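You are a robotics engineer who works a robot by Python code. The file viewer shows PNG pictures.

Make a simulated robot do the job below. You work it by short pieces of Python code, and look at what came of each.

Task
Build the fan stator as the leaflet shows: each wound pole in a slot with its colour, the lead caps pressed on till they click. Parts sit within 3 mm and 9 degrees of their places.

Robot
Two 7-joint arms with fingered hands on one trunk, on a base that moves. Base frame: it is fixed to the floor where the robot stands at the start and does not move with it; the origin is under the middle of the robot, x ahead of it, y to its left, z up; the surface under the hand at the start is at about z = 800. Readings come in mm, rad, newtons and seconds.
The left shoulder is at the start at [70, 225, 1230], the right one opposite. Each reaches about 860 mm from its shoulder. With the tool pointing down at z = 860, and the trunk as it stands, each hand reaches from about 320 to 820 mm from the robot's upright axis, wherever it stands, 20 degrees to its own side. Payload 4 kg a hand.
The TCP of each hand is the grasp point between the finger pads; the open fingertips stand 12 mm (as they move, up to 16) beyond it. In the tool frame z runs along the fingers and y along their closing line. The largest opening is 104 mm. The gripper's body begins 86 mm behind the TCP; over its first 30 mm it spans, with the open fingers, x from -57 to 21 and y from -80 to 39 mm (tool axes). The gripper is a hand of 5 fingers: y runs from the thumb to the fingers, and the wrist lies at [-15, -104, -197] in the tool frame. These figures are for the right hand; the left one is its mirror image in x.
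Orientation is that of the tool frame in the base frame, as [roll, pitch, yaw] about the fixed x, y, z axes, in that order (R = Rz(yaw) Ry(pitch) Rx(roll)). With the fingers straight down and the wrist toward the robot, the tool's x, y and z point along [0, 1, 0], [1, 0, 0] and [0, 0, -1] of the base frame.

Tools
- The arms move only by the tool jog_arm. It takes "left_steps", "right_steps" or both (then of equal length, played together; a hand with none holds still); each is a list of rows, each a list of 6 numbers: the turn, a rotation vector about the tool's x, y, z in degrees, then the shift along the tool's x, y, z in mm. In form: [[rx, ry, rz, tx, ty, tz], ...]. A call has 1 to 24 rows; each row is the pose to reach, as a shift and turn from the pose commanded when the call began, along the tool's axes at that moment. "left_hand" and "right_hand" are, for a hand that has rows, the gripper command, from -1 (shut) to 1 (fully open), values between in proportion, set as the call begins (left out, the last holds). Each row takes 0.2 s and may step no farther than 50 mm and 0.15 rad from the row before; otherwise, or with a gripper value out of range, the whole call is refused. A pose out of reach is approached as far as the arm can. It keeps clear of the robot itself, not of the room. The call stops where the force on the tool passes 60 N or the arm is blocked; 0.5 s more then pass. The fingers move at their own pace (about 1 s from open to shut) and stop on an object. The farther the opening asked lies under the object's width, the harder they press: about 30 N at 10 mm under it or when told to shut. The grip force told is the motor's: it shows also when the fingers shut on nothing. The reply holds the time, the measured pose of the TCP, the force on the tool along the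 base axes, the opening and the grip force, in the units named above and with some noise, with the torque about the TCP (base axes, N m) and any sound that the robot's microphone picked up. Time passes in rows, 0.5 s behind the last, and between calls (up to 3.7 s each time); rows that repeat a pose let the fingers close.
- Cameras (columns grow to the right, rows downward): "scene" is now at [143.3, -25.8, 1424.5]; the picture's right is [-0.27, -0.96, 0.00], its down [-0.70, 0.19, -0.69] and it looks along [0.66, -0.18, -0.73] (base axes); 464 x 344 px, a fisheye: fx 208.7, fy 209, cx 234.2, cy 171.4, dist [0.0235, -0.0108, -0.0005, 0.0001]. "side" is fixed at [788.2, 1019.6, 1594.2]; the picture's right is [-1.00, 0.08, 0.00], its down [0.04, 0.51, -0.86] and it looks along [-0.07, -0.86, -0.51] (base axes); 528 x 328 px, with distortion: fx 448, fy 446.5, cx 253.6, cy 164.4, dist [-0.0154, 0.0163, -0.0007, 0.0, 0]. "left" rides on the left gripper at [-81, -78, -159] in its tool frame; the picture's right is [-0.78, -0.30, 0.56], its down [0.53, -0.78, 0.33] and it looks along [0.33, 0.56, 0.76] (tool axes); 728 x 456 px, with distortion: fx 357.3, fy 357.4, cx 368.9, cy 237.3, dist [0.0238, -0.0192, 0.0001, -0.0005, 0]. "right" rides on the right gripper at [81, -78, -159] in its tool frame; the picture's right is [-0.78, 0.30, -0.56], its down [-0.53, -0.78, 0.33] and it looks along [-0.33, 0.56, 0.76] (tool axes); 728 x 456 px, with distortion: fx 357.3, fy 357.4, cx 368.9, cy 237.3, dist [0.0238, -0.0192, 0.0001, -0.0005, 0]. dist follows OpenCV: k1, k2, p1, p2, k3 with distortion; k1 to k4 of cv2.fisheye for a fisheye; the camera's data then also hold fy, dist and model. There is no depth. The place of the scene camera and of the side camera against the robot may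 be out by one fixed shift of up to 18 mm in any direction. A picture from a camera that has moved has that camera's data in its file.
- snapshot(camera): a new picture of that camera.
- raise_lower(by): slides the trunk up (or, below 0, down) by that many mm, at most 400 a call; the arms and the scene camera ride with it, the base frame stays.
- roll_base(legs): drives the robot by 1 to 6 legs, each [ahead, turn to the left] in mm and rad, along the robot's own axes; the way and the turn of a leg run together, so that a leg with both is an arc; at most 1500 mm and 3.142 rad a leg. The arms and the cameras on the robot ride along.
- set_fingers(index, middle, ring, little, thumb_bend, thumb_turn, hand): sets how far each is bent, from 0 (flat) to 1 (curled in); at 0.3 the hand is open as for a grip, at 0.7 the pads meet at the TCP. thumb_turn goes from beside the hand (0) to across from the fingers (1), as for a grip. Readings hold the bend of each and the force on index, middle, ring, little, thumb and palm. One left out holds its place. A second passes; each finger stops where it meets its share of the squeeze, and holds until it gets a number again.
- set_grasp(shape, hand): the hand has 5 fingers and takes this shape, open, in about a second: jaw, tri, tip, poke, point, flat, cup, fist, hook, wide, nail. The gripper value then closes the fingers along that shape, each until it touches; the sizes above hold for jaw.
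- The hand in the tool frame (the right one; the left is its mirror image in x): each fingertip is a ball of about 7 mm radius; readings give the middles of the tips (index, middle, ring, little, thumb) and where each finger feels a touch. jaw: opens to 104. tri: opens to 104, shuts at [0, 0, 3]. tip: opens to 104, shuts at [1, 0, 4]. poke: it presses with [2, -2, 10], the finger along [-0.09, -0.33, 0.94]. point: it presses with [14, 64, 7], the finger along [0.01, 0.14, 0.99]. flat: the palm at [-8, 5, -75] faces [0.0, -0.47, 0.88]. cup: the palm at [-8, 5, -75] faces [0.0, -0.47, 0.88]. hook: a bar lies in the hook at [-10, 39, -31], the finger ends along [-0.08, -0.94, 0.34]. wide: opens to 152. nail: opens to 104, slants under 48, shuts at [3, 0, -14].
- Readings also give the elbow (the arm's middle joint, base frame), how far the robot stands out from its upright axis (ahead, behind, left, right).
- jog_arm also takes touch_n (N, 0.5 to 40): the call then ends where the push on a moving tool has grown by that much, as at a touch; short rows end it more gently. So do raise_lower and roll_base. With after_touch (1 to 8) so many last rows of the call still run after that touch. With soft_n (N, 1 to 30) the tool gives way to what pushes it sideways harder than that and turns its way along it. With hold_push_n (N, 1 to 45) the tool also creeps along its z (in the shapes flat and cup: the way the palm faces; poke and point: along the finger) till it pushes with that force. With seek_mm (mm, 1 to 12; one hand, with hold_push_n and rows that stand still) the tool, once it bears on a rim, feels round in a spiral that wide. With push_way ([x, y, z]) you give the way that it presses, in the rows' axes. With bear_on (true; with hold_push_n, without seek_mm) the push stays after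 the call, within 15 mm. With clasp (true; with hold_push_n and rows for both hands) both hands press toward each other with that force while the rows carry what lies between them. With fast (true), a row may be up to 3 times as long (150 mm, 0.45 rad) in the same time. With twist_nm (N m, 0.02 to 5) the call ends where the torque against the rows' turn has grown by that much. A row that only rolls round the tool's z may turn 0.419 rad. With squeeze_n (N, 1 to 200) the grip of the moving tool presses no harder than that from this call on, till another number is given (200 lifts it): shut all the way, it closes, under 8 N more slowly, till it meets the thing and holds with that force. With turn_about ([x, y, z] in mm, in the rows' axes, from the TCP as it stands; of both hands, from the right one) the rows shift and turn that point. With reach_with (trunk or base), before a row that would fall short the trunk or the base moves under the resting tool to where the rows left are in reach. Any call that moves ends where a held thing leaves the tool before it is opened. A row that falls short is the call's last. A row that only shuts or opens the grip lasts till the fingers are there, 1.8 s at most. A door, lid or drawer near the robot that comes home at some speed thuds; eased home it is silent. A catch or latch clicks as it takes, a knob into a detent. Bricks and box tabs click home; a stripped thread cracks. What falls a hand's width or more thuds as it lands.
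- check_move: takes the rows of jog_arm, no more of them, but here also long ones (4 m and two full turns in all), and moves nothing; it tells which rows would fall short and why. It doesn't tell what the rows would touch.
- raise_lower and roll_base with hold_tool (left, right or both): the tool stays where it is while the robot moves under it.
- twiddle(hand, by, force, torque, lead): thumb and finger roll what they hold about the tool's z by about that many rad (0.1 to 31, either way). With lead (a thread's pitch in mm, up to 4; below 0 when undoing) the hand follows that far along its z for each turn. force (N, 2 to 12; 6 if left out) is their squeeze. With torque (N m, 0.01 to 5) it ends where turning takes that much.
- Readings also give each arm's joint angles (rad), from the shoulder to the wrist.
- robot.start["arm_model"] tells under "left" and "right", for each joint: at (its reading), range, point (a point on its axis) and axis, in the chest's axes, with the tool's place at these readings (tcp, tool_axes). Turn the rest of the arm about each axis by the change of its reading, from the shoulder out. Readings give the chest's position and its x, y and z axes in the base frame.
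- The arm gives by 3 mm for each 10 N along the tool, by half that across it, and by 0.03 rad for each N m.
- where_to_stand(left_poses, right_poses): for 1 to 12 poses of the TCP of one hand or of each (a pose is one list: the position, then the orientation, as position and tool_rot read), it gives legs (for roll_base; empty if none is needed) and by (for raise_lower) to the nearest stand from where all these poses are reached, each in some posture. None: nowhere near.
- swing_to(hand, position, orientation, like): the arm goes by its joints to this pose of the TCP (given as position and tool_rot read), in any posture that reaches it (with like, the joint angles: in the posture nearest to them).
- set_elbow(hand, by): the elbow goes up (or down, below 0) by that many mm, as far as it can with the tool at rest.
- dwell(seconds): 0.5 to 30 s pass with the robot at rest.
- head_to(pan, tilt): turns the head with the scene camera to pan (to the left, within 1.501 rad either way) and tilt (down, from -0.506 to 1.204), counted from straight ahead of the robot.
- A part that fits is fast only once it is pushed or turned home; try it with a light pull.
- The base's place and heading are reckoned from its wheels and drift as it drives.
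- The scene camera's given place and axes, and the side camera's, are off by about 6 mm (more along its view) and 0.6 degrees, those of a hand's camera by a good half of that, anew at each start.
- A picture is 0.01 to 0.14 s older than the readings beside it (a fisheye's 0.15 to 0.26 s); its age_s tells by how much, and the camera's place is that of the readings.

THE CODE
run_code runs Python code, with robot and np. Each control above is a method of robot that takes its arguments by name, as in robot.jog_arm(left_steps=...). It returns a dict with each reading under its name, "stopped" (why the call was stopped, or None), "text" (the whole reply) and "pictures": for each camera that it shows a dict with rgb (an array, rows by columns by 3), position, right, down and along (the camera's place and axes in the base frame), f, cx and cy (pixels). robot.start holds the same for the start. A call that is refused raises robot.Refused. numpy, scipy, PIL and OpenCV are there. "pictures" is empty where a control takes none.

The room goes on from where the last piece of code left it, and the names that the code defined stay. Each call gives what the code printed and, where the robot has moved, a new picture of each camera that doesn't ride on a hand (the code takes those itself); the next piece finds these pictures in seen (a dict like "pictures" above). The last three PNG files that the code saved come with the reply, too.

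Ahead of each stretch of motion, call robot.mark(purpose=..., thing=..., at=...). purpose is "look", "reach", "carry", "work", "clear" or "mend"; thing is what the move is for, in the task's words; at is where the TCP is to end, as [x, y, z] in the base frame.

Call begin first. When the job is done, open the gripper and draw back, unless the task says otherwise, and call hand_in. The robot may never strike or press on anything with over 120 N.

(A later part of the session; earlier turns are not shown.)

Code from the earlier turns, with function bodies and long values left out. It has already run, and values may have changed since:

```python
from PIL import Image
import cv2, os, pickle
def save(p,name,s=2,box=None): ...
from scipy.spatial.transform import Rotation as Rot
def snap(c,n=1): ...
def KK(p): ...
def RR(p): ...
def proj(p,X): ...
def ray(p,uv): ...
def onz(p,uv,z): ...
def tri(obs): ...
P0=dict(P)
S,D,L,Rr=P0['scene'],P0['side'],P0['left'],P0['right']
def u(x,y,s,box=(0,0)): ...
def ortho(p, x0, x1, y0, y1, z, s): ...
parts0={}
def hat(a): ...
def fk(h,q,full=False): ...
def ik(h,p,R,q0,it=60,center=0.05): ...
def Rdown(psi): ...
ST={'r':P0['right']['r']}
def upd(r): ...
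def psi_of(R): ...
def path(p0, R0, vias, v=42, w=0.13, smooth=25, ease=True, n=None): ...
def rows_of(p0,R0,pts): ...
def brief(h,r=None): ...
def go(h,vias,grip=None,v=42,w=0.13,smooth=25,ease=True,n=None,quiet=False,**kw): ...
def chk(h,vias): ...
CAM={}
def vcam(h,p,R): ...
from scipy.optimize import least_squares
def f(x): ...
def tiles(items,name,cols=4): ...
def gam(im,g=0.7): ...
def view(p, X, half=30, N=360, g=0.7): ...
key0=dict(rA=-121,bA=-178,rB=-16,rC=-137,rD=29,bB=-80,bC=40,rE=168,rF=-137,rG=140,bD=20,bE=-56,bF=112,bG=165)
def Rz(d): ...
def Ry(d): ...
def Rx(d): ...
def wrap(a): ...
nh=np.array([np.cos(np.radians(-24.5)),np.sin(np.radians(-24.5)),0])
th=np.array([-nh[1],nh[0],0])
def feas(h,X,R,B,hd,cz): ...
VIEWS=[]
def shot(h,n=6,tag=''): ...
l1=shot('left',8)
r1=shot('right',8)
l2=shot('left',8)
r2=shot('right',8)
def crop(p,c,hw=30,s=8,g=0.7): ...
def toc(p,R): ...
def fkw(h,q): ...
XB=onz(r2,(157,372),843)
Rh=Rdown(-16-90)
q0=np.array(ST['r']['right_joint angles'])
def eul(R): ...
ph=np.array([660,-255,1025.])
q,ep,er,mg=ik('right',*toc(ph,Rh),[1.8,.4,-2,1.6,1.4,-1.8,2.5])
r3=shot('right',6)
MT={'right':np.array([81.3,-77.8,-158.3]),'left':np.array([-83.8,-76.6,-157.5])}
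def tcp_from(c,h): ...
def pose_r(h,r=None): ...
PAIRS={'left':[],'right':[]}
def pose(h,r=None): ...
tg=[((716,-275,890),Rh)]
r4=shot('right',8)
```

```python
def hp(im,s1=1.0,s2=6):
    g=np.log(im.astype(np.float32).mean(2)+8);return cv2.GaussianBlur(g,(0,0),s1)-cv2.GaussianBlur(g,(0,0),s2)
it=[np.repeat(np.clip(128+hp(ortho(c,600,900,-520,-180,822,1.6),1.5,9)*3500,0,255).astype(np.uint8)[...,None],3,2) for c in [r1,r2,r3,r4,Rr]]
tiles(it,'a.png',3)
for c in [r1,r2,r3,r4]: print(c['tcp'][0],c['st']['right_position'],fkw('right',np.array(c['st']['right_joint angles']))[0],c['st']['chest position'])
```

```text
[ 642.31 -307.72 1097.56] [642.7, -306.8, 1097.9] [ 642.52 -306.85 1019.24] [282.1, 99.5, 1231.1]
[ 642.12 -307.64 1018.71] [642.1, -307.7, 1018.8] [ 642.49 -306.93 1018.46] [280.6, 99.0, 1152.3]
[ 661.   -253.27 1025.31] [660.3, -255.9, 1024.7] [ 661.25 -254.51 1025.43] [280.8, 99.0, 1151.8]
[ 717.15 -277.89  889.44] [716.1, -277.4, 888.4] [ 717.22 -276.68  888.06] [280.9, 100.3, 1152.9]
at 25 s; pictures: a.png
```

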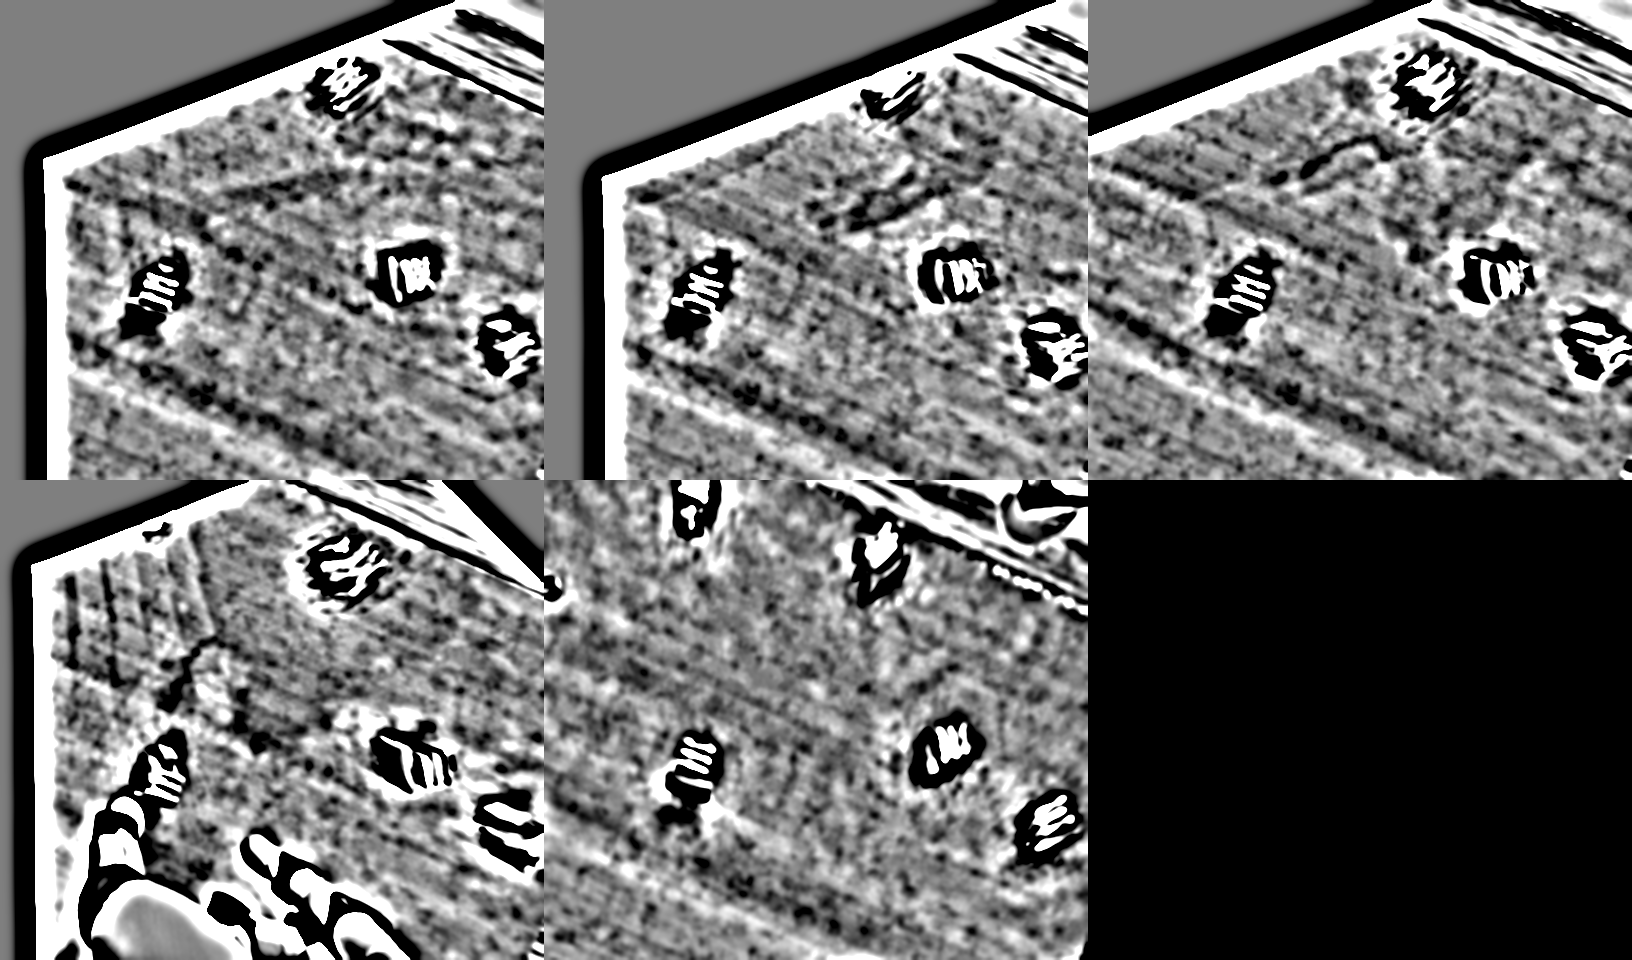

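```python
def toolcam(h,C=None):
    C=C or CAM[h];c=dict(P0[h]);c['position']=C['t'];c['right'],c['down'],c['along']=C['R'];return c
def ballpts(c,X,r):
    a=X-c['position'];a/=np.linalg.norm(a);e1=np.cross(a,[1,0,0.3]);e1/=np.linalg.norm(e1);e2=np.cross(a,e1)
    t=np.linspace(0,2*np.pi,60)[:,None];return proj(c,X+r*(np.cos(t)*e1+np.sin(t)*e2))
def drawp(im,uv,c,hw,s,col,closed=True,th=1):
    q=(np.array(uv)-(np.array(c)-hw))*s;cv2.polylines(im,[np.round(q*16).astype(np.int32)],closed,col,th,cv2.LINE_AA,4)
it=[]
for c in [r1,r2,r4,l1,l2]:
    tc=toolcam(c['h']);ft=np.array(c['st'][c['h']+'_fingertips'])
    for k,rr in [(0,7),(4,8)]:
        cc=proj(tc,ft[k]).round();im=crop(c,cc,25,8,1.0);drawp(im,ballpts(tc,ft[k],rr),cc,25,8,(0,255,0));it.append(im);print(c['h'],k,ft[k],cc)
tiles(it,'a.png',4)
```

```text
right 0 [ 6.1 58.   3.1] [383. 219.]
right 4 [  0.  -58.6   1.4] [324. 421.]
right 0 [-0.3 57.6  1.3] [392. 224.]
right 4 [  0.3 -60.5   1.9] [321. 426.]
right 0 [-0.1 30.4  4.1] [377. 260.]
right 4 [  0.1 -30.7   3.3] [343. 360.]
left 0 [-5.9 58.   3. ] [351. 222.]
left 4 [ -0.2 -59.1   1.4] [410. 427.]
left 0 [-0.5 57.8  2.6] [344. 227.]
left 4 [ -0.2 -59.1   1.4] [410. 427.]
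at 25 s; pictures: a.png
```

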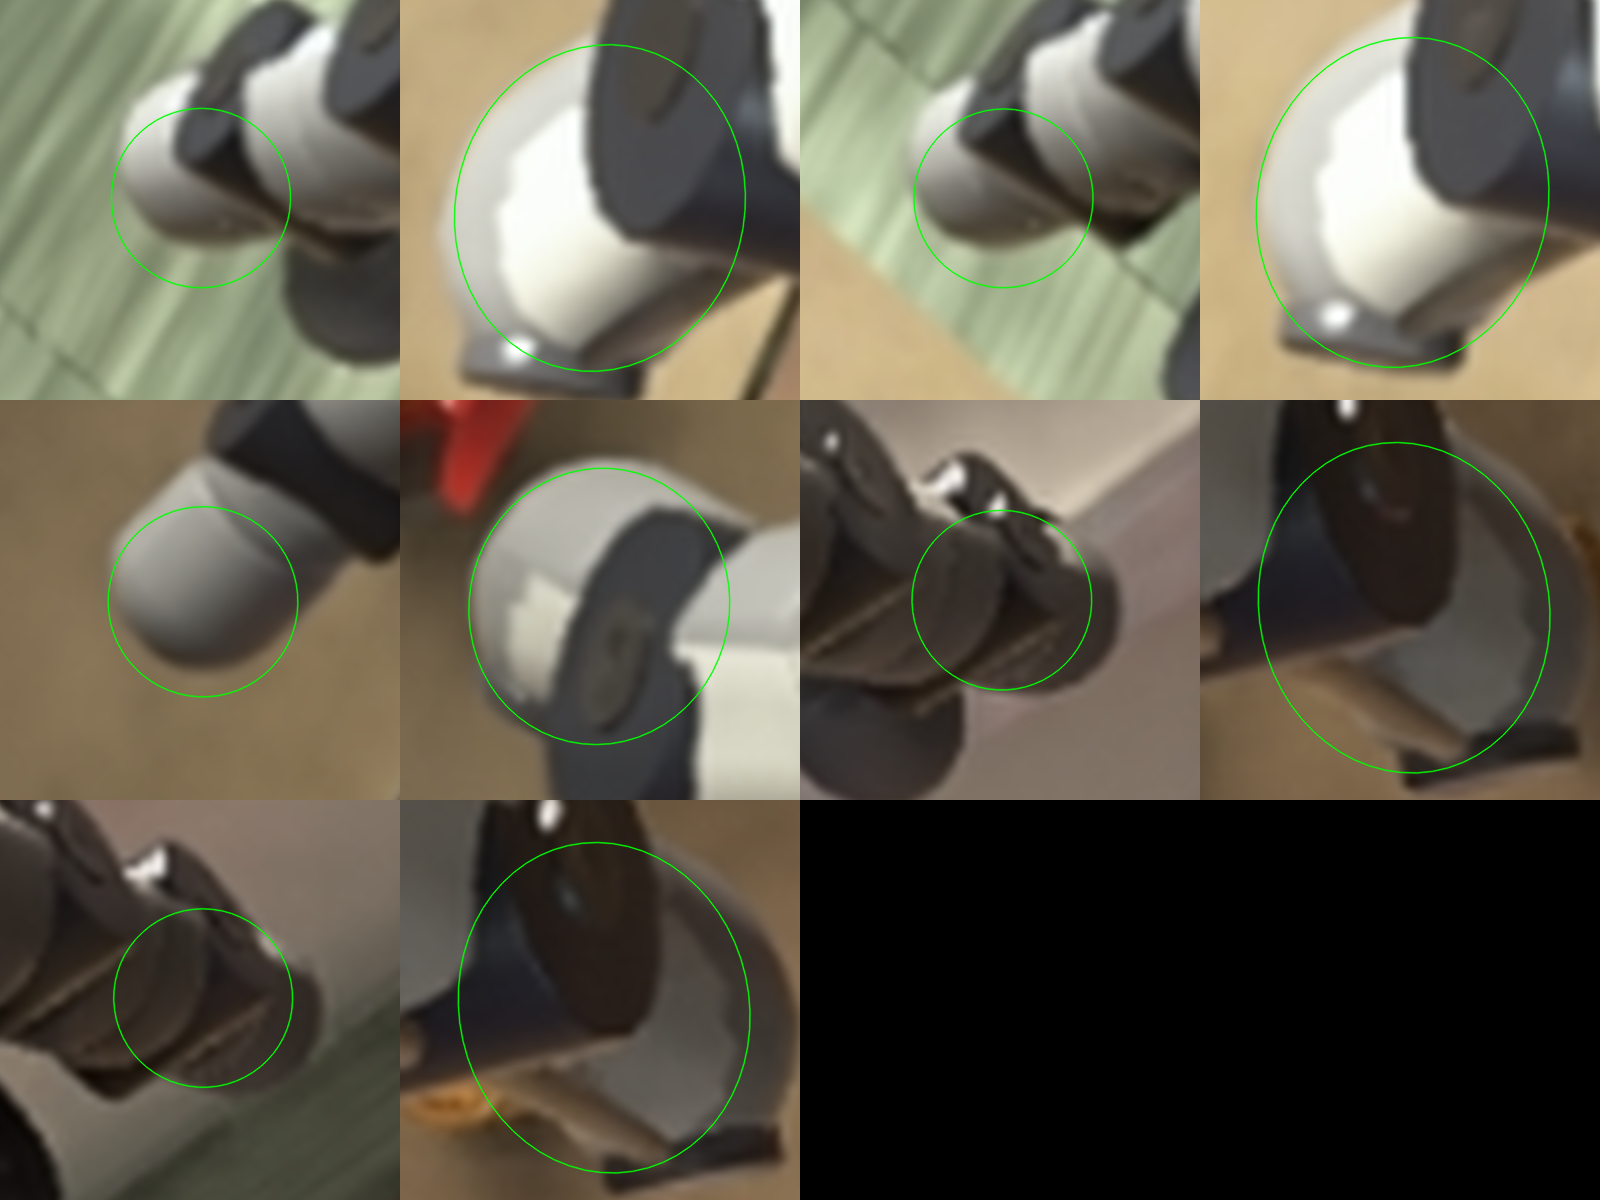

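```python
from scipy import ndimage as ndi
from scipy.sparse import lil_matrix
def rv(v): return Rot.from_rotvec(np.radians(v)).as_matrix()
for c,h,tag in [(L,'left','L0'),(Rr,'right','R0')]:
    c['h']=h;c['st']=robot.start;c['tcp']=tcp_from(c,h);c['pre']=True;c['tag']=tag
for c,t in zip([l1,r1,l2,r2,r3,r4],'l1 r1 l2 r2 r3 r4'.split()): c['tag']=t
def tcp_mean(c):
    p1,R1=c['tcp'];p2,R2=pose_r(c['h'],c['st']);return (p1+p2)/2,Rot.from_matrix([R1,R2]).mean().as_matrix()
MOUNT={h:dict(t=np.array([81.*(1 if h=='right' else -1),-78,-159]),R=CAM[h]['R'].copy()) for h in CAM}
DRIFT=np.zeros(3);ZT=822.
def cam_at(c,p,R,M=None):
    M=M or MOUNT[c['h']];o={k:c[k] for k in ['f','fy','cx','cy','dist','model','rgb','h']}
    o['position']=p+R@M['t'];o['right'],o['down'],o['along']=M['R']@R.T;return o
def tcp_of(c,d=None,drift=None):
    p,R=c.setdefault('tm',tcp_mean(c)) if 'tm' not in c else c['tm'];d=c.get('d',np.zeros(6)) if d is None else d
    p=p+d[:3];R=rv(d[3:])@R
    if c.get('pre'):
        dr=DRIFT if drift is None else drift;Q=Rz(dr[2]);o=np.array([720,-80,0.]);p=Q@(p-o)+o+[dr[0],dr[1],0];R=Q@R
    return p,R
def cal(c): return cam_at(c,*tcp_of(c))
HM={}
for h in ['left','right']:
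    m=np.zeros((456,728),np.uint8);pl=np.array([(355,195),(470,152),(580,180),(727,280),(727,455),(290,455),(295,390),(315,335),(350,290)])
    if h=='left': pl=np.c_[735-pl[:,0],pl[:,1]+10]
    cv2.fillPoly(m,[pl],1);HM[h]=m>0
CORE=np.array([722,-81,900.,0,44.5])
def blobs(c,amin=8):
    im=c['rgb'].astype(float);s=im.sum(2)+30;r,g,b=[im[...,i] for i in range(3)]
    out=[]
    for col,f in [('r',(r-2*g+1.0*b)/s),('b',(b-r)/s)]:
        f=cv2.GaussianBlur(f,(0,0),0.6);lab,n=ndi.label(f>(0.27 if col=='r' else 0.1))
        for i,sl in enumerate(ndi.find_objects(lab)):
            m=lab==i+1
            if m.sum()<amin:continue
            w=np.clip(f-(0.2 if col=='r' else 0.03),0,0.15)*ndi.binary_dilation(m);cy,cx=ndi.center_of_mass(w);out.append((col,cx,cy,m.sum()))
    return out
it=[]
for c in [L,Rr,l1,l2]:
    cc=cal(c);im=ortho(cc,660,785,-143,-18,900,5);it.append(im)
tiles(it,'a.png',2)
```

```text
at 25 s; pictures: a.png
```

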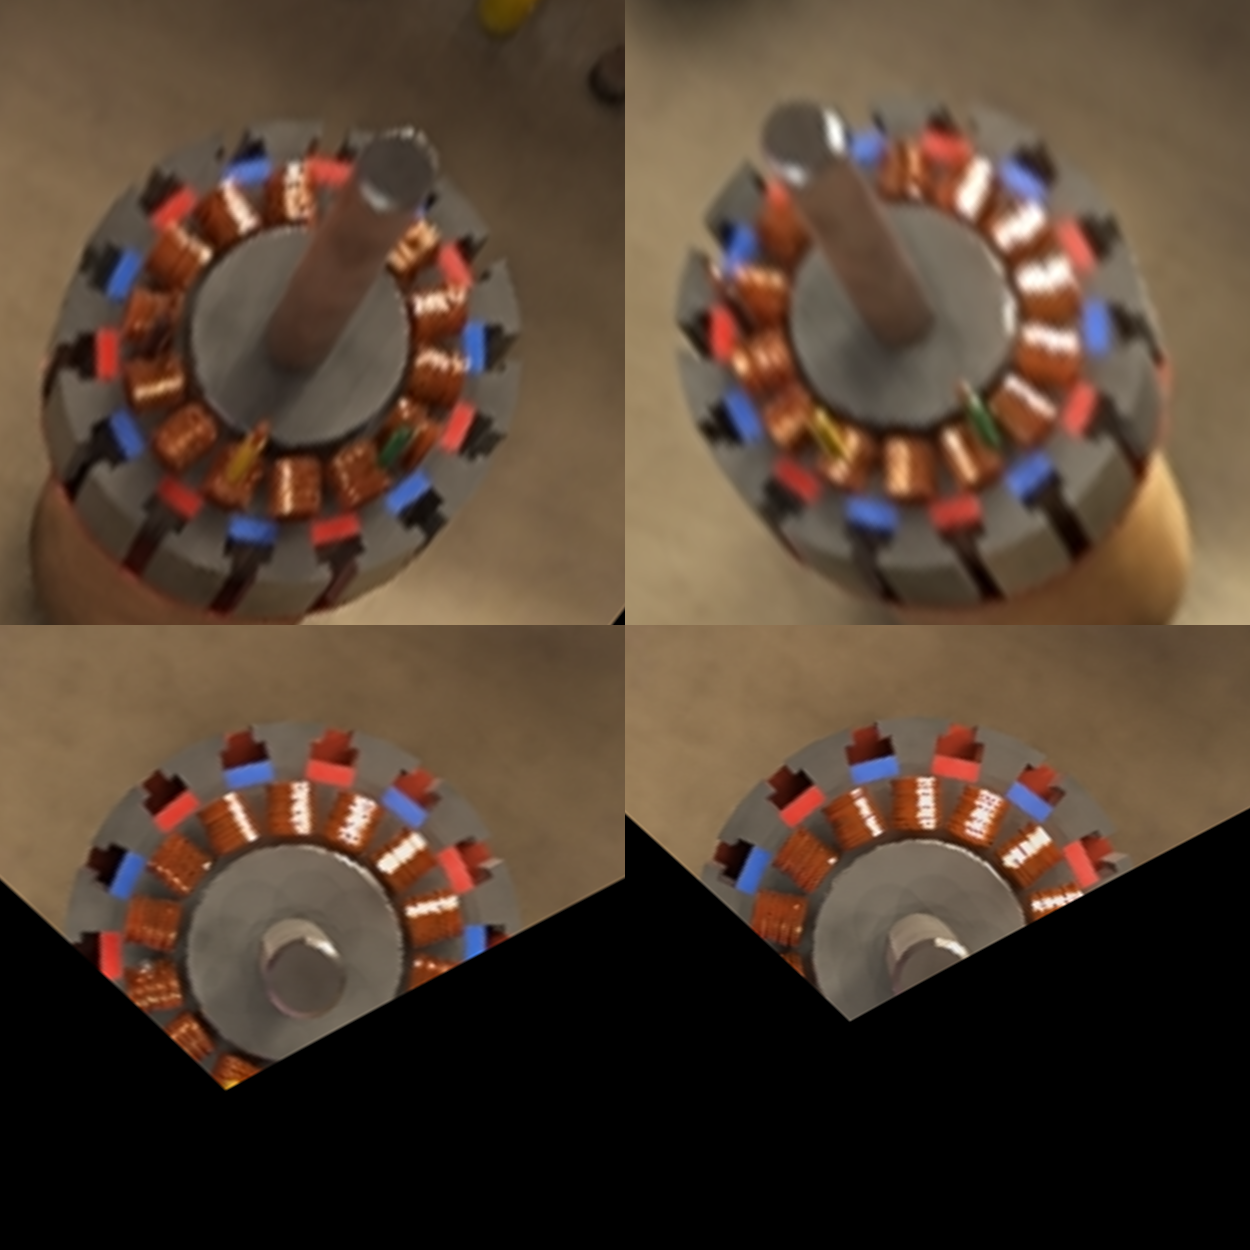

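```python
CORE=np.array([720.,-78,895.,91.5,37.0])
def slotang(k,core=None): return (CORE if core is None else core)[3]+360/14*k
def markpos(k,core=None):
    core=CORE if core is None else core;a=np.radians(slotang(k,core));return core[:3]+core[4]*np.array([np.cos(a),np.sin(a),0])
def samp(cc,X):
    uv=proj(cc,X).astype(np.float32);sh=uv.shape[:-1];uv=uv.reshape(-1,sh[-1],2)
    o=cv2.remap(cc['rgb'].astype(np.float32),uv[...,0],uv[...,1],cv2.INTER_CUBIC,borderValue=(np.nan,)*3);return o.reshape(sh+(3,))
MW,MH=4.9,1.9
def findmark(cc,k,X0=None,search=3.0):
    X=markpos(k) if X0 is None else X0;a=np.radians(slotang(k));er=np.array([np.cos(a),np.sin(a),0]);et=np.array([-er[1],er[0],0])
    def score(v):
        s=v.sum(-1)+30
        return (v[...,0]-1.6*v[...,1]+0.6*v[...,2])/s-0.8*np.abs(v[...,1]-v[...,2])/s+np.minimum(v[...,0],170)/1500 if k%2==0 else (v[...,2]-v[...,0])/s
    g=np.arange(-10,10.01,0.25);A,Bm=np.meshgrid(g,g,indexing='ij');im=samp(cc,X+A[...,None]*er+Bm[...,None]*et)
    f=np.nan_to_num(score(im),nan=0);box=cv2.blur(f,(int(MW*8)|1,int(MH*8)|1));box[(np.abs(A)>search)|(np.abs(Bm)>search)]=-9
    i,j=np.unravel_index(box.argmax(),box.shape);X=X+g[i]*er+g[j]*et
    if box.max()<(0.22 if k%2==0 else 0.12):return None
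    for it_ in range(2):
        col=samp(cc,X+np.linspace(-2.5,2.5,7)[None,:,None]*et)[0].mean(0);ed=[]
        for n_,t_,hh,hl in [(er,et,MH,3.2),(-er,et,MH,3.2),(et,er,MW,0.9),(-et,er,MW,0.9)]:
            s=np.arange(-1.5,1.51,0.1);pr=samp(cc,X+(hh+s)[:,None,None]*n_+np.linspace(-hl,hl,9)[None,:,None]*t_).mean(1)
            if np.isnan(pr).any():return None
            d=pr[-3:].mean(0)-col;w=(pr-col)@d/(d@d+1e-6)
            ed.append(hh+1.5-np.clip(w,0,1).sum()*0.1+0.05)
        X=X+er*(ed[0]-ed[1])/2+et*(ed[2]-ed[3])/2
    return X,(ed[0]+ed[1])/2,(ed[2]+ed[3])/2
def getmarks(c,search=3.0,verbose=False,skip=()):
    cc=cal(c);out={}
    for k in range(14):
        uv=proj(cc,markpos(k))
        if k in skip or not(6<uv[0]<722 and 6<uv[1]<450) or (markpos(k)-cc['position'])@cc['along']<50:continue
        o=findmark(cc,k,search=search)
        if o is None:continue
        if verbose:print(k,(o[0]-markpos(k))[:2],round(o[1],2),round(o[2],2))
        if abs(o[1]-MH)<0.45 and abs(o[2]-MW)<0.55: out[k]=proj(cc,o[0])
    c['marks']=out;return out
for c in [L,Rr,l1,l2]: print(c['tag']);getmarks(c,5,True)
```

```text
L0
0 [-1.73  0.53] 1.99 4.53
1 [-2.23  0.47] 1.98 4.42
2 [-2.46  0.16] 1.93 4.33
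3 [-2.19  1.09] 1.9 4.2
4 [-2.5   0.39] 1.99 4.73
5 [-2.58  0.37] 2.07 4.66
6 [-2.44  0.04] 2.02 4.6
7 [-2.26 -0.19] 1.93 4.65
8 [-2.42 -0.38] 1.95 4.69
10 [-1.75  0.26] 1.9 4.78
11 [-1.65 -0.2 ] 1.84 4.67
12 [-1.76 -0.08] 2.05 4.59
13 [-1.88  0.32] 1.95 4.52
R0
0 [2.51 5.78] 2.07 4.61
1 [1.79 5.86] 2.03 4.5
2 [1.31 5.27] 1.99 4.55
3 [1.29 5.27] 1.95 4.5
4 [1.41 4.71] 2.04 4.66
5 [1.12 4.77] 2.11 4.67
6 [1.58 4.39] 2.04 4.58
7 [1.7  4.14] 2.0 4.45
8 [2.46 4.06] 1.91 4.45
9 [2.82 4.43] 1.89 4.39
10 [2.88 4.77] 1.96 4.66
l1
8 [-1.1   1.05] 1.94 4.64
9 [-1.01  0.93] 1.97 4.54
10 [-0.84  1.01] 1.95 4.65
11 [-0.61  0.86] 1.99 4.57
12 [-0.56  1.1 ] 2.02 4.56
13 [-0.41  1.24] 2.02 4.63
l2
9 [0.11 0.91] 1.97 4.58
10 [0.19 0.85] 1.92 4.63
11 [0.35 0.77] 2.0 4.65
12 [0.4  0.91] 1.99 4.64
13 [0.48 1.08] 2.0 4.56
at 25 s; pictures: none, as the robot has not moved
```

```python
MW,MH=4.6,1.98
for c in [L,Rr,l1,l2]: getmarks(c,6)
OBJ={n:parts0[n]+[6,-2,0] for n in parts0}
def boxmask(cc,X,r,z0,z1,m):
    t=np.linspace(0,2*np.pi,10);pts=np.vstack([np.c_[X[0]+r*np.cos(t),X[1]+r*np.sin(t),np.full(10,z)] for z in (z0,z1)])
    if ((pts-cc['position'])@cc['along']).min()<20:return
    cv2.fillConvexPoly(m,cv2.convexHull(np.clip(proj(cc,pts),-3000,3000).astype(np.int32)),1)
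GX,GY=np.meshgrid(np.arange(430,1160,1.0),np.arange(-600,370,1.0),indexing='ij')
GN=GX*nh[0]+GY*nh[1];GT=GX*th[0]+GY*th[1];ONMAT=(GN>550)&(GN<955)&(GT>-195)&(GT<640)
def matview(c):
    cc=cal(c);m=HM[c['h']].astype(np.uint8)
    for n,X in c.setdefault('obj',dict(OBJ)).items(): boxmask(cc,X,56 if n=='disc' else 30 if n[0] in 'rb' else 16,820,850,m)
    boxmask(cc,CORE,75,820,905,m);boxmask(cc,CORE,15,900,960,m)
    for X in [(845,-25),(870,-35),(900,-45),(930,-60),(870,25),(900,12),(930,0),(960,-12),(862,-124),(833,-187)]: boxmask(cc,X,20,820,830,m)
    m[:3]=1;m[-3:]=1;m[:,:3]=1;m[:,-3:]=1
    X=np.stack([GX,GY,np.full_like(GX,ZT)],-1);uv=proj(cc,X).astype(np.float32)
    ok=(cv2.remap(m,uv[...,0],uv[...,1],cv2.INTER_NEAREST,borderValue=1)==0)&ONMAT&((X-cc['position'])@cc['along']>50)
    g=np.log(cv2.remap(c['rgb'].astype(np.float32).mean(2),uv[...,0],uv[...,1],cv2.INTER_CUBIC).clip(1)+8);w=ok.astype(np.float32)
    bl=lambda s:cv2.GaussianBlur(g*w,(0,0),s)/(cv2.GaussianBlur(w,(0,0),s)+1e-6)
    return np.clip(bl(1.0)-bl(4),-.03,.03)*w,ok,cc
def matmatch(a,b,A,Bv,S=9,W=20,thr=0.5):
    out=[];ok=A[1]&Bv[1];good=cv2.blur(ok.astype(np.float32),(2*W+1,2*W+1))>0.9
    for i in range(W+S,GX.shape[0]-W-S,24):
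        for j in range(W+S,GX.shape[1]-W-S,24):
            if not good[i,j]:continue
            r=cv2.matchTemplate(Bv[0][i-W-S:i+W+S+1,j-W-S:j+W+S+1],A[0][i-W:i+W+1,j-W:j+W+1],cv2.TM_CCOEFF_NORMED)
            y,x=np.unravel_index(r.argmax(),r.shape)
            if r.max()<thr or min(x,y)==0 or max(x,y)==2*S:continue
            q=r[y-1:y+2,x-1:x+2];gq=np.array([q[2,1]-q[0,1],q[1,2]-q[1,0]])/2;hxy=(q[2,2]+q[0,0]-q[0,2]-q[2,0])/4
            Hh=np.array([[q[2,1]+q[0,1]-2*q[1,1],hxy],[hxy,q[1,2]+q[1,0]-2*q[1,1]]]);ev=np.linalg.eigvalsh(-Hh)
            if ev[0]<0.03:continue
            d=np.array([y-S,x-S])-np.linalg.solve(Hh,gq);X=np.array([GX[i,j],GY[i,j],ZT])
            out.append(np.r_[proj(A[2],X),proj(Bv[2],X+[d[0],d[1],0])])
    return np.array(out)
def allmatch(V,S=9):
    MV=[matview(c) for c in V];M=[]
    for i in range(len(V)):
        for j in range(i):
            o=matmatch(V[i],V[j],MV[i],MV[j],S)
            if len(o)>=4:M.append((V[i],V[j],o))
    return M
V=[L,Rr,l1,l2,r1,r2,r3,r4];DRIFT=np.array([2.,-2,0]);ZT=823.
MM=allmatch(V,12);print([(a['tag'],b['tag'],len(o)) for a,b,o in MM])
# fingertip centres read off the zoomed pictures
TIPS=[('right',r1,0,(383+(196-200)/8,219+(163-200)/8)),('right',r2,0,(392+(995-1000)/8,224+(165-200)/8)),('right',r4,0,(377+(197-200)/8,260+(583-600)/8)),('right',r4,4,(343+(606-600)/8,360+(598-600)/8)),('right',r2,4,(321+(1400-1400)/8,426+(195-200)/8)),('right',r1,4,(324+(592-600)/8,421+(205-200)/8)),
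 ('left',l1,0,(351+(1036-1000)/8,222+(613-600)/8)),('left',l2,0,(344+(238-200)/8,227+(1014-1000)/8)),('left',l2,4,(410+(643-600)/8,427+(1010-1000)/8))]
def nrm_of(c,uv):
    n=cv2.undistortPoints(np.asarray(uv,float).reshape(-1,1,2),KK(c),np.array(c['dist'])).reshape(-1,2);return np.c_[n,np.ones(len(n))]
def BA(V,MM,extra=None,verbose=True):
    global CORE,ZT,DRIFT
    M0={h:dict(t=np.array([81.*(1 if h=='right' else -1),-78,-159]),R=CAM[h]['R']) for h in CAM};ix={id(c):i for i,c in enumerate(V)}
    N=[(ix[id(a)],ix[id(b)],nrm_of(a,o[:,:2]),nrm_of(b,o[:,2:]),min(1,np.sqrt(25/len(o)))) for a,b,o in MM]
    def unpack(x):
        M={h:dict(t=M0[h]['t']+x[6*i:6*i+3],R=M0[h]['R']@rv(x[6*i+3:6*i+6])) for i,h in enumerate(['left','right'])}
        return M,x[12:15],x[15],x[16:21],x[21:].reshape(-1,6)
    def f(x,parts=False):
        M,dr,zt,core,ds=unpack(x);cs=[cam_at(c,*tcp_of(c,ds[i],dr),M[c['h']]) for i,c in enumerate(V)];e1=[];e2=[];e3=[]
        for i,j,na,nb,w in N:
            Xs=[]
            for cc,n in ((cs[i],na),(cs[j],nb)):
                d=n@RR(cc);Xs.append(cc['position']+d*((zt-cc['position'][2])/d[:,2])[:,None])
            e1.append(((Xs[0]-Xs[1])[:,:2]*w/0.4).ravel())
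        MP=np.array([markpos(k,core) for k in range(14)])
        for cc,c in zip(cs,V):
            mk=c.get('marks')
            if mk: e2.append(((proj(cc,MP[list(mk)])-np.array(list(mk.values())))/0.25).ravel())
        for h,c,k,uv in TIPS: e3.append((proj(toolcam(h,M[h]),c['st'][h+'_fingertips'][k])-uv)/1.0)
        pr=np.r_[x[:12]/np.tile([2.5,2.5,2.5,.35,.35,.35],2),dr/[8,8,.8],(ds/[.6,.6,.6,.1,.1,.1]).ravel(),extra(M,zt,core) if extra else []]
        E=[np.concatenate(e1),np.concatenate(e2),np.concatenate(e3)]
        if parts:return E
        e=np.concatenate(E);return np.r_[np.sign(e)*np.sqrt(4*np.log1p(e*e/4)),pr]
    x0=np.r_[np.concatenate([np.r_[MOUNT[h]['t']-M0[h]['t'],np.degrees(Rot.from_matrix(M0[h]['R'].T@MOUNT[h]['R']).as_rotvec())] for h in ['left','right']]),DRIFT,ZT,CORE,np.concatenate([c.get('d',np.zeros(6)) for c in V])]
    o=least_squares(f,x0,x_scale='jac',max_nfev=40);M,DRIFT,ZT,CORE,ds=unpack(o.x);MOUNT.update(M)
    sd=np.sqrt(np.diag(np.linalg.inv(o.jac.T@o.jac)))
    for c,d in zip(V,ds):
        c['d']=d
        if verbose:print(c['tag'],d)
    print('mounts',o.x[:12],'\n sd',sd[:12],'\ndrift',DRIFT,'ZT',ZT,sd[15],'core',CORE,sd[16:21],'med',[np.median(np.abs(e)).round(2) for e in f(o.x,True)])
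BA(V,MM)
MM=allmatch(V,4);print([(a['tag'],b['tag'],len(o)) for a,b,o in MM])
for c in [L,Rr,l1,l2]: getmarks(c,2)
BA(V,MM)
```

```text
[('R0', 'L0', 14), ('l1', 'L0', 14), ('l1', 'R0', 12), ('l2', 'L0', 6), ('l2', 'R0', 4), ('l2', 'l1', 25), ('r1', 'R0', 56), ('r2', 'R0', 42), ('r2', 'r1', 56), ('r3', 'R0', 64), ('r3', 'l1', 5), ('r3', 'r1', 58), ('r3', 'r2', 54), ('r4', 'R0', 18), ('r4', 'r1', 22), ('r4', 'r2', 17), ('r4', 'r3', 26)]
L0 [-0.33  0.03 -0.44 -0.02  0.08  0.  ]
R0 [ 0.34 -0.03 -0.13 -0.03  0.08 -0.08]
l1 [ 0.48 -0.23  0.26 -0.01 -0.08  0.05]
l2 [-0.16 -0.23  0.25  0.02  0.02 -0.07]
r1 [-0.4  -0.03  0.62  0.01  0.03 -0.04]
r2 [-0.11  0.27 -0.19 -0.01 -0.    0.04]
r3 [ 0.3  -0.02 -0.27 -0.02  0.03  0.04]
r4 [-0.12  0.23 -0.11 -0.03 -0.06  0.06]
mounts [-2.27  2.3  -1.57 -0.09 -0.1  -0.07 -1.04  1.53  3.88 -0.2   0.23 -0.22] 
 sd [0.54 0.45 0.56 0.09 0.09 0.1  0.42 0.34 0.53 0.07 0.07 0.1 ] 
drift [1.84 0.42 0.09] ZT 813.079543780346 1.0264149543602716 core [720.71 -79.35 895.27  91.01  37.24] [0.45 0.41 0.91 0.12 0.09] med [np.float64(0.25), np.float64(0.38), np.float64(0.42)]
[('R0', 'L0', 11), ('l1', 'L0', 11), ('l1', 'R0', 16), ('l2', 'L0', 8), ('l2', 'R0', 8), ('l2', 'l1', 24), ('r1', 'R0', 52), ('r2', 'R0', 42), ('r2', 'r1', 57), ('r3', 'R0', 59), ('r3', 'l1', 6), ('r3', 'r1', 56), ('r3', 'r2', 54), ('r4', 'R0', 10), ('r4', 'r1', 23), ('r4', 'r2', 21), ('r4', 'r3', 25)]
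L0 [-0.31  0.09 -0.38 -0.04  0.07 -0.03]
R0 [ 0.32 -0.08 -0.1  -0.02  0.05 -0.04]
l1 [ 0.55 -0.16  0.23 -0.01 -0.07  0.05]
l2 [-0.17 -0.22  0.21  0.05  0.02 -0.04]
r1 [-0.18 -0.07  0.53  0.03  0.06 -0.02]
r2 [-0.11  0.31 -0.3  -0.01 -0.01  0.03]
r3 [ 0.11 -0.13 -0.2   0.01 -0.03  0.04]
r4 [-0.2   0.27  0.01 -0.05 -0.01  0.02]
mounts [-1.95  2.4  -1.44 -0.1  -0.06 -0.1  -0.98  1.62  3.96 -0.22  0.26 -0.23] 
 sd [0.54 0.45 0.55 0.09 0.09 0.1  0.43 0.34 0.53 0.07 0.07 0.1 ] 
drift [2.02 0.73 0.07] ZT 813.4944767094274 1.0264614195321236 core [720.77 -79.24 895.38  90.98  37.22] [0.45 0.41 0.91 0.12 0.09] med [np.float64(0.25), np.float64(0.38), np.float64(0.44)]
at 25 s; pictures: none, as the robot has not moved
```

```python
def cu(x,y,c,hw,s): return np.array([x/s+c[0]-hw,y/s+c[1]-hw])
C4,C2,C1,C3,CR,CL,Cl1,Cl2=[cal(c) for c in (r4,r2,r1,r3,Rr,L,l1,l2)]
a4=lambda x,y:cu(x,y,(335,315),60,10);a2=lambda x,y:cu(x,y,(154,372),32,8)
for n,p4,p2 in [('f1 far',(455,452),(243,97)),('f1 near',(325,705),(113,272)),('f3 far',(600,555),(363,158)),('f3 near',(490,805),(245,335)),('shoe far',(678,555),(447,150)),('shoe near',(512,940),(268,420)),('f1 bottom near',(160,765),(88,290))]:
    print(n,*tri([(C4,a4(*p4)),(C2,a2(*p2))]))
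print('mat corner',tri([(C2,u(352,110,2)),(C1,u(335,197,2)),(CR,u(819,566,2))]))
print('nub',tri([(CL,u(1151,136,2)),(CR,u(428,206,2)),(Cl2,u(1099,515,2)),(Cl1,u(1123,555,2))]))
print('shaft',tri([(CL,u(1217,168,2)),(CR,u(272,157,2)),(Cl1,u(1412,826,2))]))
print('green ring',tri([(CL,u(910,434,2)),(CR,u(24,51,2))]))
print('leaflet foot',tri([(C2,u(806,253,2)),(C1,u(752,302,2)),(C4,u(990,173,2))]))
```

```text
f1 far [ 719.64 -287.2   840.57] [array([-0., -0.]), array([0., 0.])]
f1 near [ 725.44 -270.68  839.11] [array([-0.1, -0.4]), array([0. , 0.3])]
f3 far [ 707.86 -283.12  839.24] [array([0., 0.]), array([-0., -0.])]
f3 near [ 713.23 -266.51  838.59] [array([-0. , -0.1]), array([0., 0.])]
shoe far [ 700.41 -285.07  836.11] [array([0. , 0.2]), array([-0. , -0.1])]
shoe near [ 708.88 -259.4   835.05] [array([-0. , -0.2]), array([0. , 0.1])]
f1 bottom near [ 726.04 -269.97  815.  ] [array([-0.1, -0.2]), array([0. , 0.2])]
mat corner (array([ 785.35, -604.31,  811.19]), [array([0.2, 0.2]), array([-0.3,  0.8]), array([0.6, 0. ])])
nub (array([ 865.46, -124.8 ,  815.9 ]), [array([0.4, 0.1]), array([ 0.1, -0.2]), array([-0.4, -0.1]), array([0.1, 0.1])])
shaft (array([720.72, -79.31, 948.35]), [array([0.4, 0.6]), array([-0.1, -0.6]), array([-0. , -0.8])])
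green ring (array([771.9 , 114.16, 816.02]), [array([0., 0.]), array([ 0., -0.])])
leaflet foot (array([ 453.83, -696.4 ,  801.9 ]), [array([-0.1,  0.4]), array([0.2, 0. ]), array([-0.1, -0.5])])
at 25 s; pictures: none, as the robot has not moved
```

```python
SH=dict(fw=9.3,H=25.5,f1a=5.5,f1b=7.3,f2=1.2,f3a=-7.3,f3b=-5.5,cw=8.5,cz=0.8,sw=13.5,sx=-13.3,se=-11.0,si=-7.8,sz0=3.5,sz1=21.8,st=0.8,pw=7.0,nw=2.5,hx0=11.0,hx1=14.5,hw=4.0,kz0=4.0,kz1=21.0)
def pole_parts(s):
    def bx(x0,x1,w,z0,z1,cls): return (np.array([(x0,-w),(x1,-w),(x1,w),(x0,w)]),z0,z1,cls)
    ys=np.array([1,.5,0,-.5,-1]);shoe=np.array([(s['si'],-s['sw']),(s['si'],s['sw'])]+[(s['sx']+(s['se']-s['sx'])*y*y,y*s['sw']) for y in ys])
    H=s['H']
    return [(shoe,s['sz0'],s['sz1']-s['st'],'shoe'),(shoe,s['sz1']-s['st'],s['sz1'],'shoetop'),bx(s['f3a'],s['f3b'],s['fw'],0,H,'fl'),bx(s['f3b'],-s['f2'],s['cw'],s['cz'],H-s['cz'],'coil'),bx(-s['f2'],s['f2'],s['fw'],0,H,'fl'),bx(s['f2'],s['f1a'],s['cw'],s['cz'],H-s['cz'],'coil'),bx(s['f1a'],s['f1b'],s['fw'],0,H,'fl'),bx(s['f1b'],s['f1b']+.15,s['pw'],s['kz0'],s['kz1'],'plate'),bx(s['f1b']+.15,s['hx0'],s['nw'],s['kz0'],s['kz1'],'neck'),bx(s['hx0'],s['hx1'],s['hw'],s['kz0'],s['kz1'],'head')]
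def faces_of(parts,eye):
    # visible faces in painter's order (slabs along x)
    def dist(pt):
        x0,x1=pt[0][:,0].min(),pt[0][:,0].max();return max(x0-eye[0],eye[0]-x1,0)-1e-3*pt[2]*np.sign(eye[2]-12)
    F=[]
    for poly,z0,z1,cls in sorted(parts,key=dist,reverse=True):
        n=len(poly)
        for i in range(n):
            a,b=poly[i],poly[(i+1)%n];nn=np.array([b[1]-a[1],a[0]-b[0]])
            if nn@(eye[:2]-a)>0:
                d='x' if abs(nn[0])>abs(nn[1]) else 'y';F.append((np.array([[*a,z0],[*b,z0],[*b,z1],[*a,z1]]),cls+d))
        if eye[2]>z1:F.append((np.c_[poly,np.full(n,z1)],cls+'z'))
    return F
CLS=[a+b for a in ['shoe','shoetop','fl','coil','plate','neck','head'] for b in 'xyz'];CI={c:i+1 for i,c in enumerate(CLS)}
SS=8
def render(cc,p,R,box,s=None,sig=0.7):
    x0,y0,w,h=box;F=faces_of(pole_parts(s or SH),R.T@(cc['position']-p));lab=np.zeros((h*SS,w*SS),np.uint8)
    uv=(proj(cc,np.vstack([f for f,_ in F])@R.T+p)-[x0,y0]+.5)*SS-.5;k=0
    for f,cl in F:
        cv2.fillConvexPoly(lab,np.round(uv[k:k+len(f)]*16).astype(np.int32),CI[cl],8,4);k+=len(f)
    idx=(np.arange(h*SS)[:,None]//SS*w+np.arange(w*SS)[None,:]//SS)*(len(CLS)+1)+lab
    cov=np.bincount(idx.ravel(),minlength=h*w*(len(CLS)+1)).reshape(h,w,-1).astype(np.float32)/SS**2
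    return cv2.GaussianBlur(cov,(0,0),sig,borderType=cv2.BORDER_REPLICATE)
class Obs:
    def __init__(o,cc,p,R,mask=None,sig=0.7,band=2):
        o.cc=cc;o.sig=sig;uv=proj(cc,np.array([[x,y,z] for x in(-15,16) for y in(-15,15) for z in(0,26)])@R.T+p)
        a=np.maximum(uv.min(0)-3,0).astype(int);b=np.minimum(uv.max(0)+4,[728,456]).astype(int);o.box=(a[0],a[1],b[0]-a[0],b[1]-a[1]);o.band=band
        o.im=np.sqrt(cc['rgb'][a[1]:b[1],a[0]:b[0]].astype(np.float32)*100)
        o.mask=np.ones(o.im.shape[:2],bool) if mask is None else ~mask[a[1]:b[1],a[0]:b[0]]
    def setup(o,p,R,s=None):
        cov=render(o.cc,p,R,o.box,s,o.sig);bg=cov[...,0];m=ndi.binary_dilation(bg<0.6,iterations=o.band+1)&o.mask;o.m=m
        ob=((bg>0.9)&m).astype(np.float32);bl=lambda a:cv2.GaussianBlur(a,(0,0),2.5)
        o.bg=(bl(o.im*ob[...,None])+1e-5*o.im)/(bl(ob)[...,None]+1e-5)
        A=cov[m][:,1:];y=o.im[m]-bg[m][:,None]*o.bg[m];w=np.ones(len(y))
        for i in range(4):
            Aw=A*w[:,None];o.col=np.linalg.solve(Aw.T@A+0.02*np.eye(A.shape[1]),Aw.T@y+0.02*o.im[m].mean(0));e=y-A@o.col;w=1/(1+(e**2).sum(1)/14**2)
        o.w=np.sqrt(w);o.cost=np.log1p((e**2).sum(1)/14**2).mean()
    def img(o,p,R,s=None):
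        cov=render(o.cc,p,R,o.box,s,o.sig);return cov[...,1:]@o.col+cov[...,:1]*o.bg
    def res(o,p,R,s=None): return ((o.img(p,R,s)-o.im)[o.m]*o.w[:,None]).ravel()/12
def overlay(cc,p,R,hw=36,sc=8,s=None,ctr=None):
    c=proj(cc,p+R@[0,0,13.] if ctr is None else ctr).round();im=crop(cc,c,hw,sc)
    F=faces_of(pole_parts(s or SH),R.T@(cc['position']-p));lab=np.zeros(im.shape[:2],np.uint8)
    for i,(f,cl) in enumerate(F): cv2.fillConvexPoly(lab,np.round((proj(cc,f@R.T+p)-(c-hw))*sc*16).astype(np.int32),i+1,8,4)
    ed=(lab!=np.roll(lab,1,0))|(lab!=np.roll(lab,1,1));im[ed]=(im[ed]*0.3+np.array([0,255,0])*0.7).astype(np.uint8);return im
def fitpose(obs,x,topose,steps,prior=None,it=8):
    x=np.array(x,float);x0=x.copy();steps=np.array(steps,float)
    for k in range(it):
        for o in obs:o.setup(*topose(x))
        f=lambda x:np.concatenate([o.res(*topose(x)) for o in obs]+([prior(x)] if prior else []))
        e=f(x);J=np.array([(f(x+d)-f(x-d))/2 for d in np.diag(steps)]).T
        d=-np.linalg.solve(J.T@J+1e-3*np.eye(len(x)),J.T@e)*1.3;d=d/max(1,np.abs(d).max()/4);x+=d*steps
        if np.abs(d).max()<0.04:break
    return x
tp=lambda x:(x[:3],Rz(x[3]))
xB=np.array([716.6,-276.8,814.2,-18.5])
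obs=[Obs(cc,*tp(xB)) for cc in (C4,C2,C1,C3)]
import time;t0=time.time();xB=fitpose(obs,xB,tp,[.25,.25,.25,1]);print(xB,time.time()-t0,[o.cost for o in obs])
tiles([overlay(o.cc,*tp(xB)) for o in obs],'a.png',2)
```

```text
[ 717.13 -276.72  814.26  -19.25] 0.9649012088775635 [np.float64(0.5174541365761393), np.float64(0.49609290974944936), np.float64(0.4009043601652588), np.float64(0.3740569185267646)]
at 25 s; pictures: a.png
```

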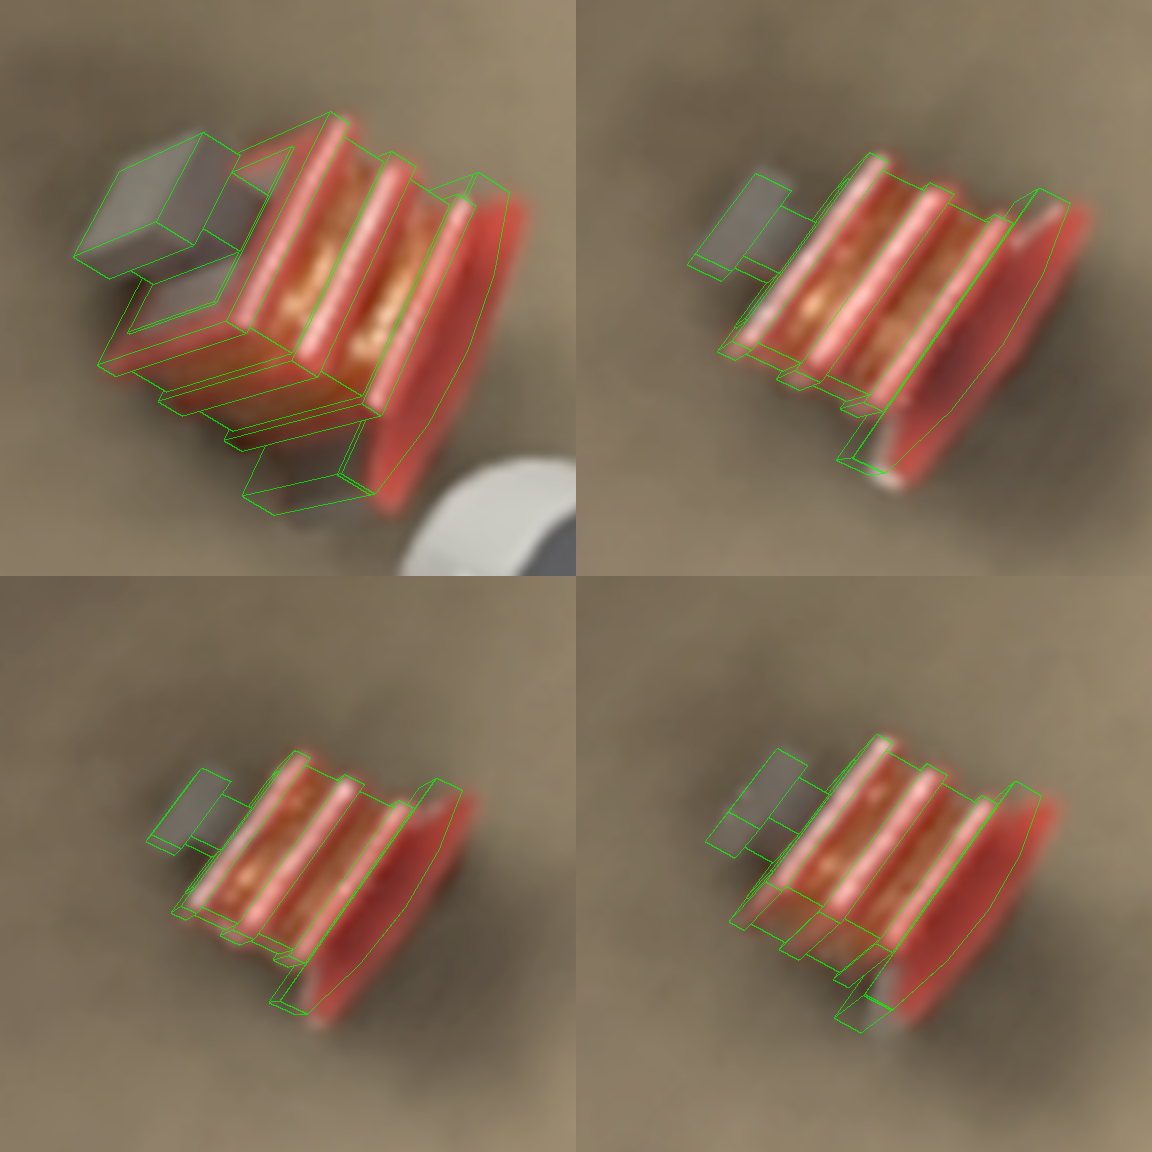

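```python
SH.update(sx=-15,se=-12.8,sie=-10.2,si=-7.6,siw=7.0,sw=13.8)
def pole_parts(s):
    def bx(x0,x1,w,z0,z1,cls): return (np.array([(x0,-w),(x1,-w),(x1,w),(x0,w)]),z0,z1,cls)
    ys=np.array([1,.5,0,-.5,-1]);shoe=np.array([(s['sie'],-s['sw']),(s['si'],-s['siw']),(s['si'],s['siw']),(s['sie'],s['sw'])]+[(s['sx']+(s['se']-s['sx'])*y*y,y*s['sw']) for y in ys])
    H=s['H']
    return [(shoe,s['sz0'],s['sz1']-s['st'],'shoe'),(shoe,s['sz1']-s['st'],s['sz1'],'shoetop'),bx(s['f3a'],s['f3b'],s['fw'],0,H,'fl'),bx(s['f3b'],-s['f2'],s['cw'],s['cz'],H-s['cz'],'coil'),bx(-s['f2'],s['f2'],s['fw'],0,H,'fl'),bx(s['f2'],s['f1a'],s['cw'],s['cz'],H-s['cz'],'coil'),bx(s['f1a'],s['f1b'],s['fw'],0,H,'fl'),bx(s['f1b'],s['f1b']+.15,s['pw'],s['kz0'],s['kz1'],'plate'),bx(s['f1b']+.15,s['hx0'],s['nw'],s['kz0'],s['kz1'],'neck'),bx(s['hx0'],s['hx1'],s['hw'],s['kz0'],s['kz1'],'head')]
def colcen(cc,X,col,rad=22):
    uv=proj(cc,X);d=np.linalg.norm(X-cc['position']);r=rad*360/d
    yy,xx=np.mgrid[:456,:728];im=cc['rgb'].astype(float);s=im.sum(2)+30
    m=(((im[...,0]-1.5*im[...,1])/s>0.05) if col=='r' else ((im[...,2]-im[...,0])/s>0.02))&((xx-uv[0])**2+(yy-uv[1])**2<r*r)
    return np.array([xx[m].mean(),yy[m].mean()])
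def visible(cc,X,mg=22):
    uv=proj(cc,X);
    return (X-cc['position'])@cc['along']>50 and mg<uv[0]<728-mg and mg<uv[1]<456-mg and not HM[cc['h']][int(uv[1]),int(uv[0])]
POLE={};POBS={}
for n in key0:
    if n=='bG':continue
    X=parts0[n].copy();cs0=CR if visible(CR,X,12) else CL
    X=onz(cs0,proj(Rr if cs0 is CR else L,X),ZT+15)
    cs=[cc for cc in (C4,C2,C3,C1,Cl2,Cl1,CR,CL) if visible(cc,X,16)]
    if n=='rB':cs=[C4,C2,C3,CR]
    cs=cs[:3]+([cs[-1]] if len(cs)>3 else [])
    X=onz(cs[0],colcen(cs[0],X,n[0]),ZT+(20 if n[0]=='b' else 17));a=np.radians(key0[n])
    x=np.array([X[0]+2.5*np.cos(a),X[1]+2.5*np.sin(a),key0[n]]);t3=lambda x:(np.r_[x[:2],ZT+.5],Rz(x[2]))
    ob=[Obs(cc,*t3(x)) for cc in cs];x=fitpose(ob,x,t3,[.4,.4,1.5],it=14);POLE[n]=np.r_[x[:2],ZT+.5,x[2]];POBS[n]=[Obs(cc,*t3(x)) for cc in cs];print(n,POLE[n],[round(o.cost,2) for o in ob])
tiles([overlay(o.cc,*tp(POLE[n]),30,4) for n in POLE for o in POBS[n]],'a.png',7)
```

```text
rA [ 600.86 -107.16  813.99 -118.13] [np.float64(0.3)]
bA [ 560.19 -199.36  813.99 -178.9 ] [np.float64(0.49)]
rB [ 714.82 -275.65  813.99  -19.61] [np.float64(0.65), np.float64(0.77), np.float64(0.62), np.float64(0.34)]
rC [ 571.18 -425.39  813.99 -135.23] [np.float64(0.32), np.float64(0.28), np.float64(0.32), np.float64(0.43)]
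rD [ 680.24 -489.59  813.99   28.18] [np.float64(0.48), np.float64(0.32), np.float64(0.39), np.float64(0.27)]
bB [ 724.6  -430.23  813.99  -79.44] [np.float64(0.23), np.float64(0.19), np.float64(0.18), np.float64(0.22)]
bC [ 842.02 -388.74  813.99   39.51] [np.float64(0.39), np.float64(0.33), np.float64(0.3), np.float64(0.16)]
rE [ 878.77 -275.82  813.99  162.09] [np.float64(0.55), np.float64(0.47), np.float64(0.27)]
rF [ 933.   -185.79  813.99 -136.62] [np.float64(0.38), np.float64(0.33), np.float64(0.15)]
rG [998.8  -29.41 813.99 140.92] [np.float64(0.51), np.float64(0.42), np.float64(0.43), np.float64(0.34)]
bD [867.96   0.98 813.99  18.26] [np.float64(0.32), np.float64(0.33), np.float64(0.26), np.float64(0.31)]
bE [1033.15    8.94  813.99  -53.51] [np.float64(0.34), np.float64(0.34)]
bF [1021.15  117.31  813.99  126.6 ] [np.float64(0.45)]
at 25 s; pictures: a.png
```

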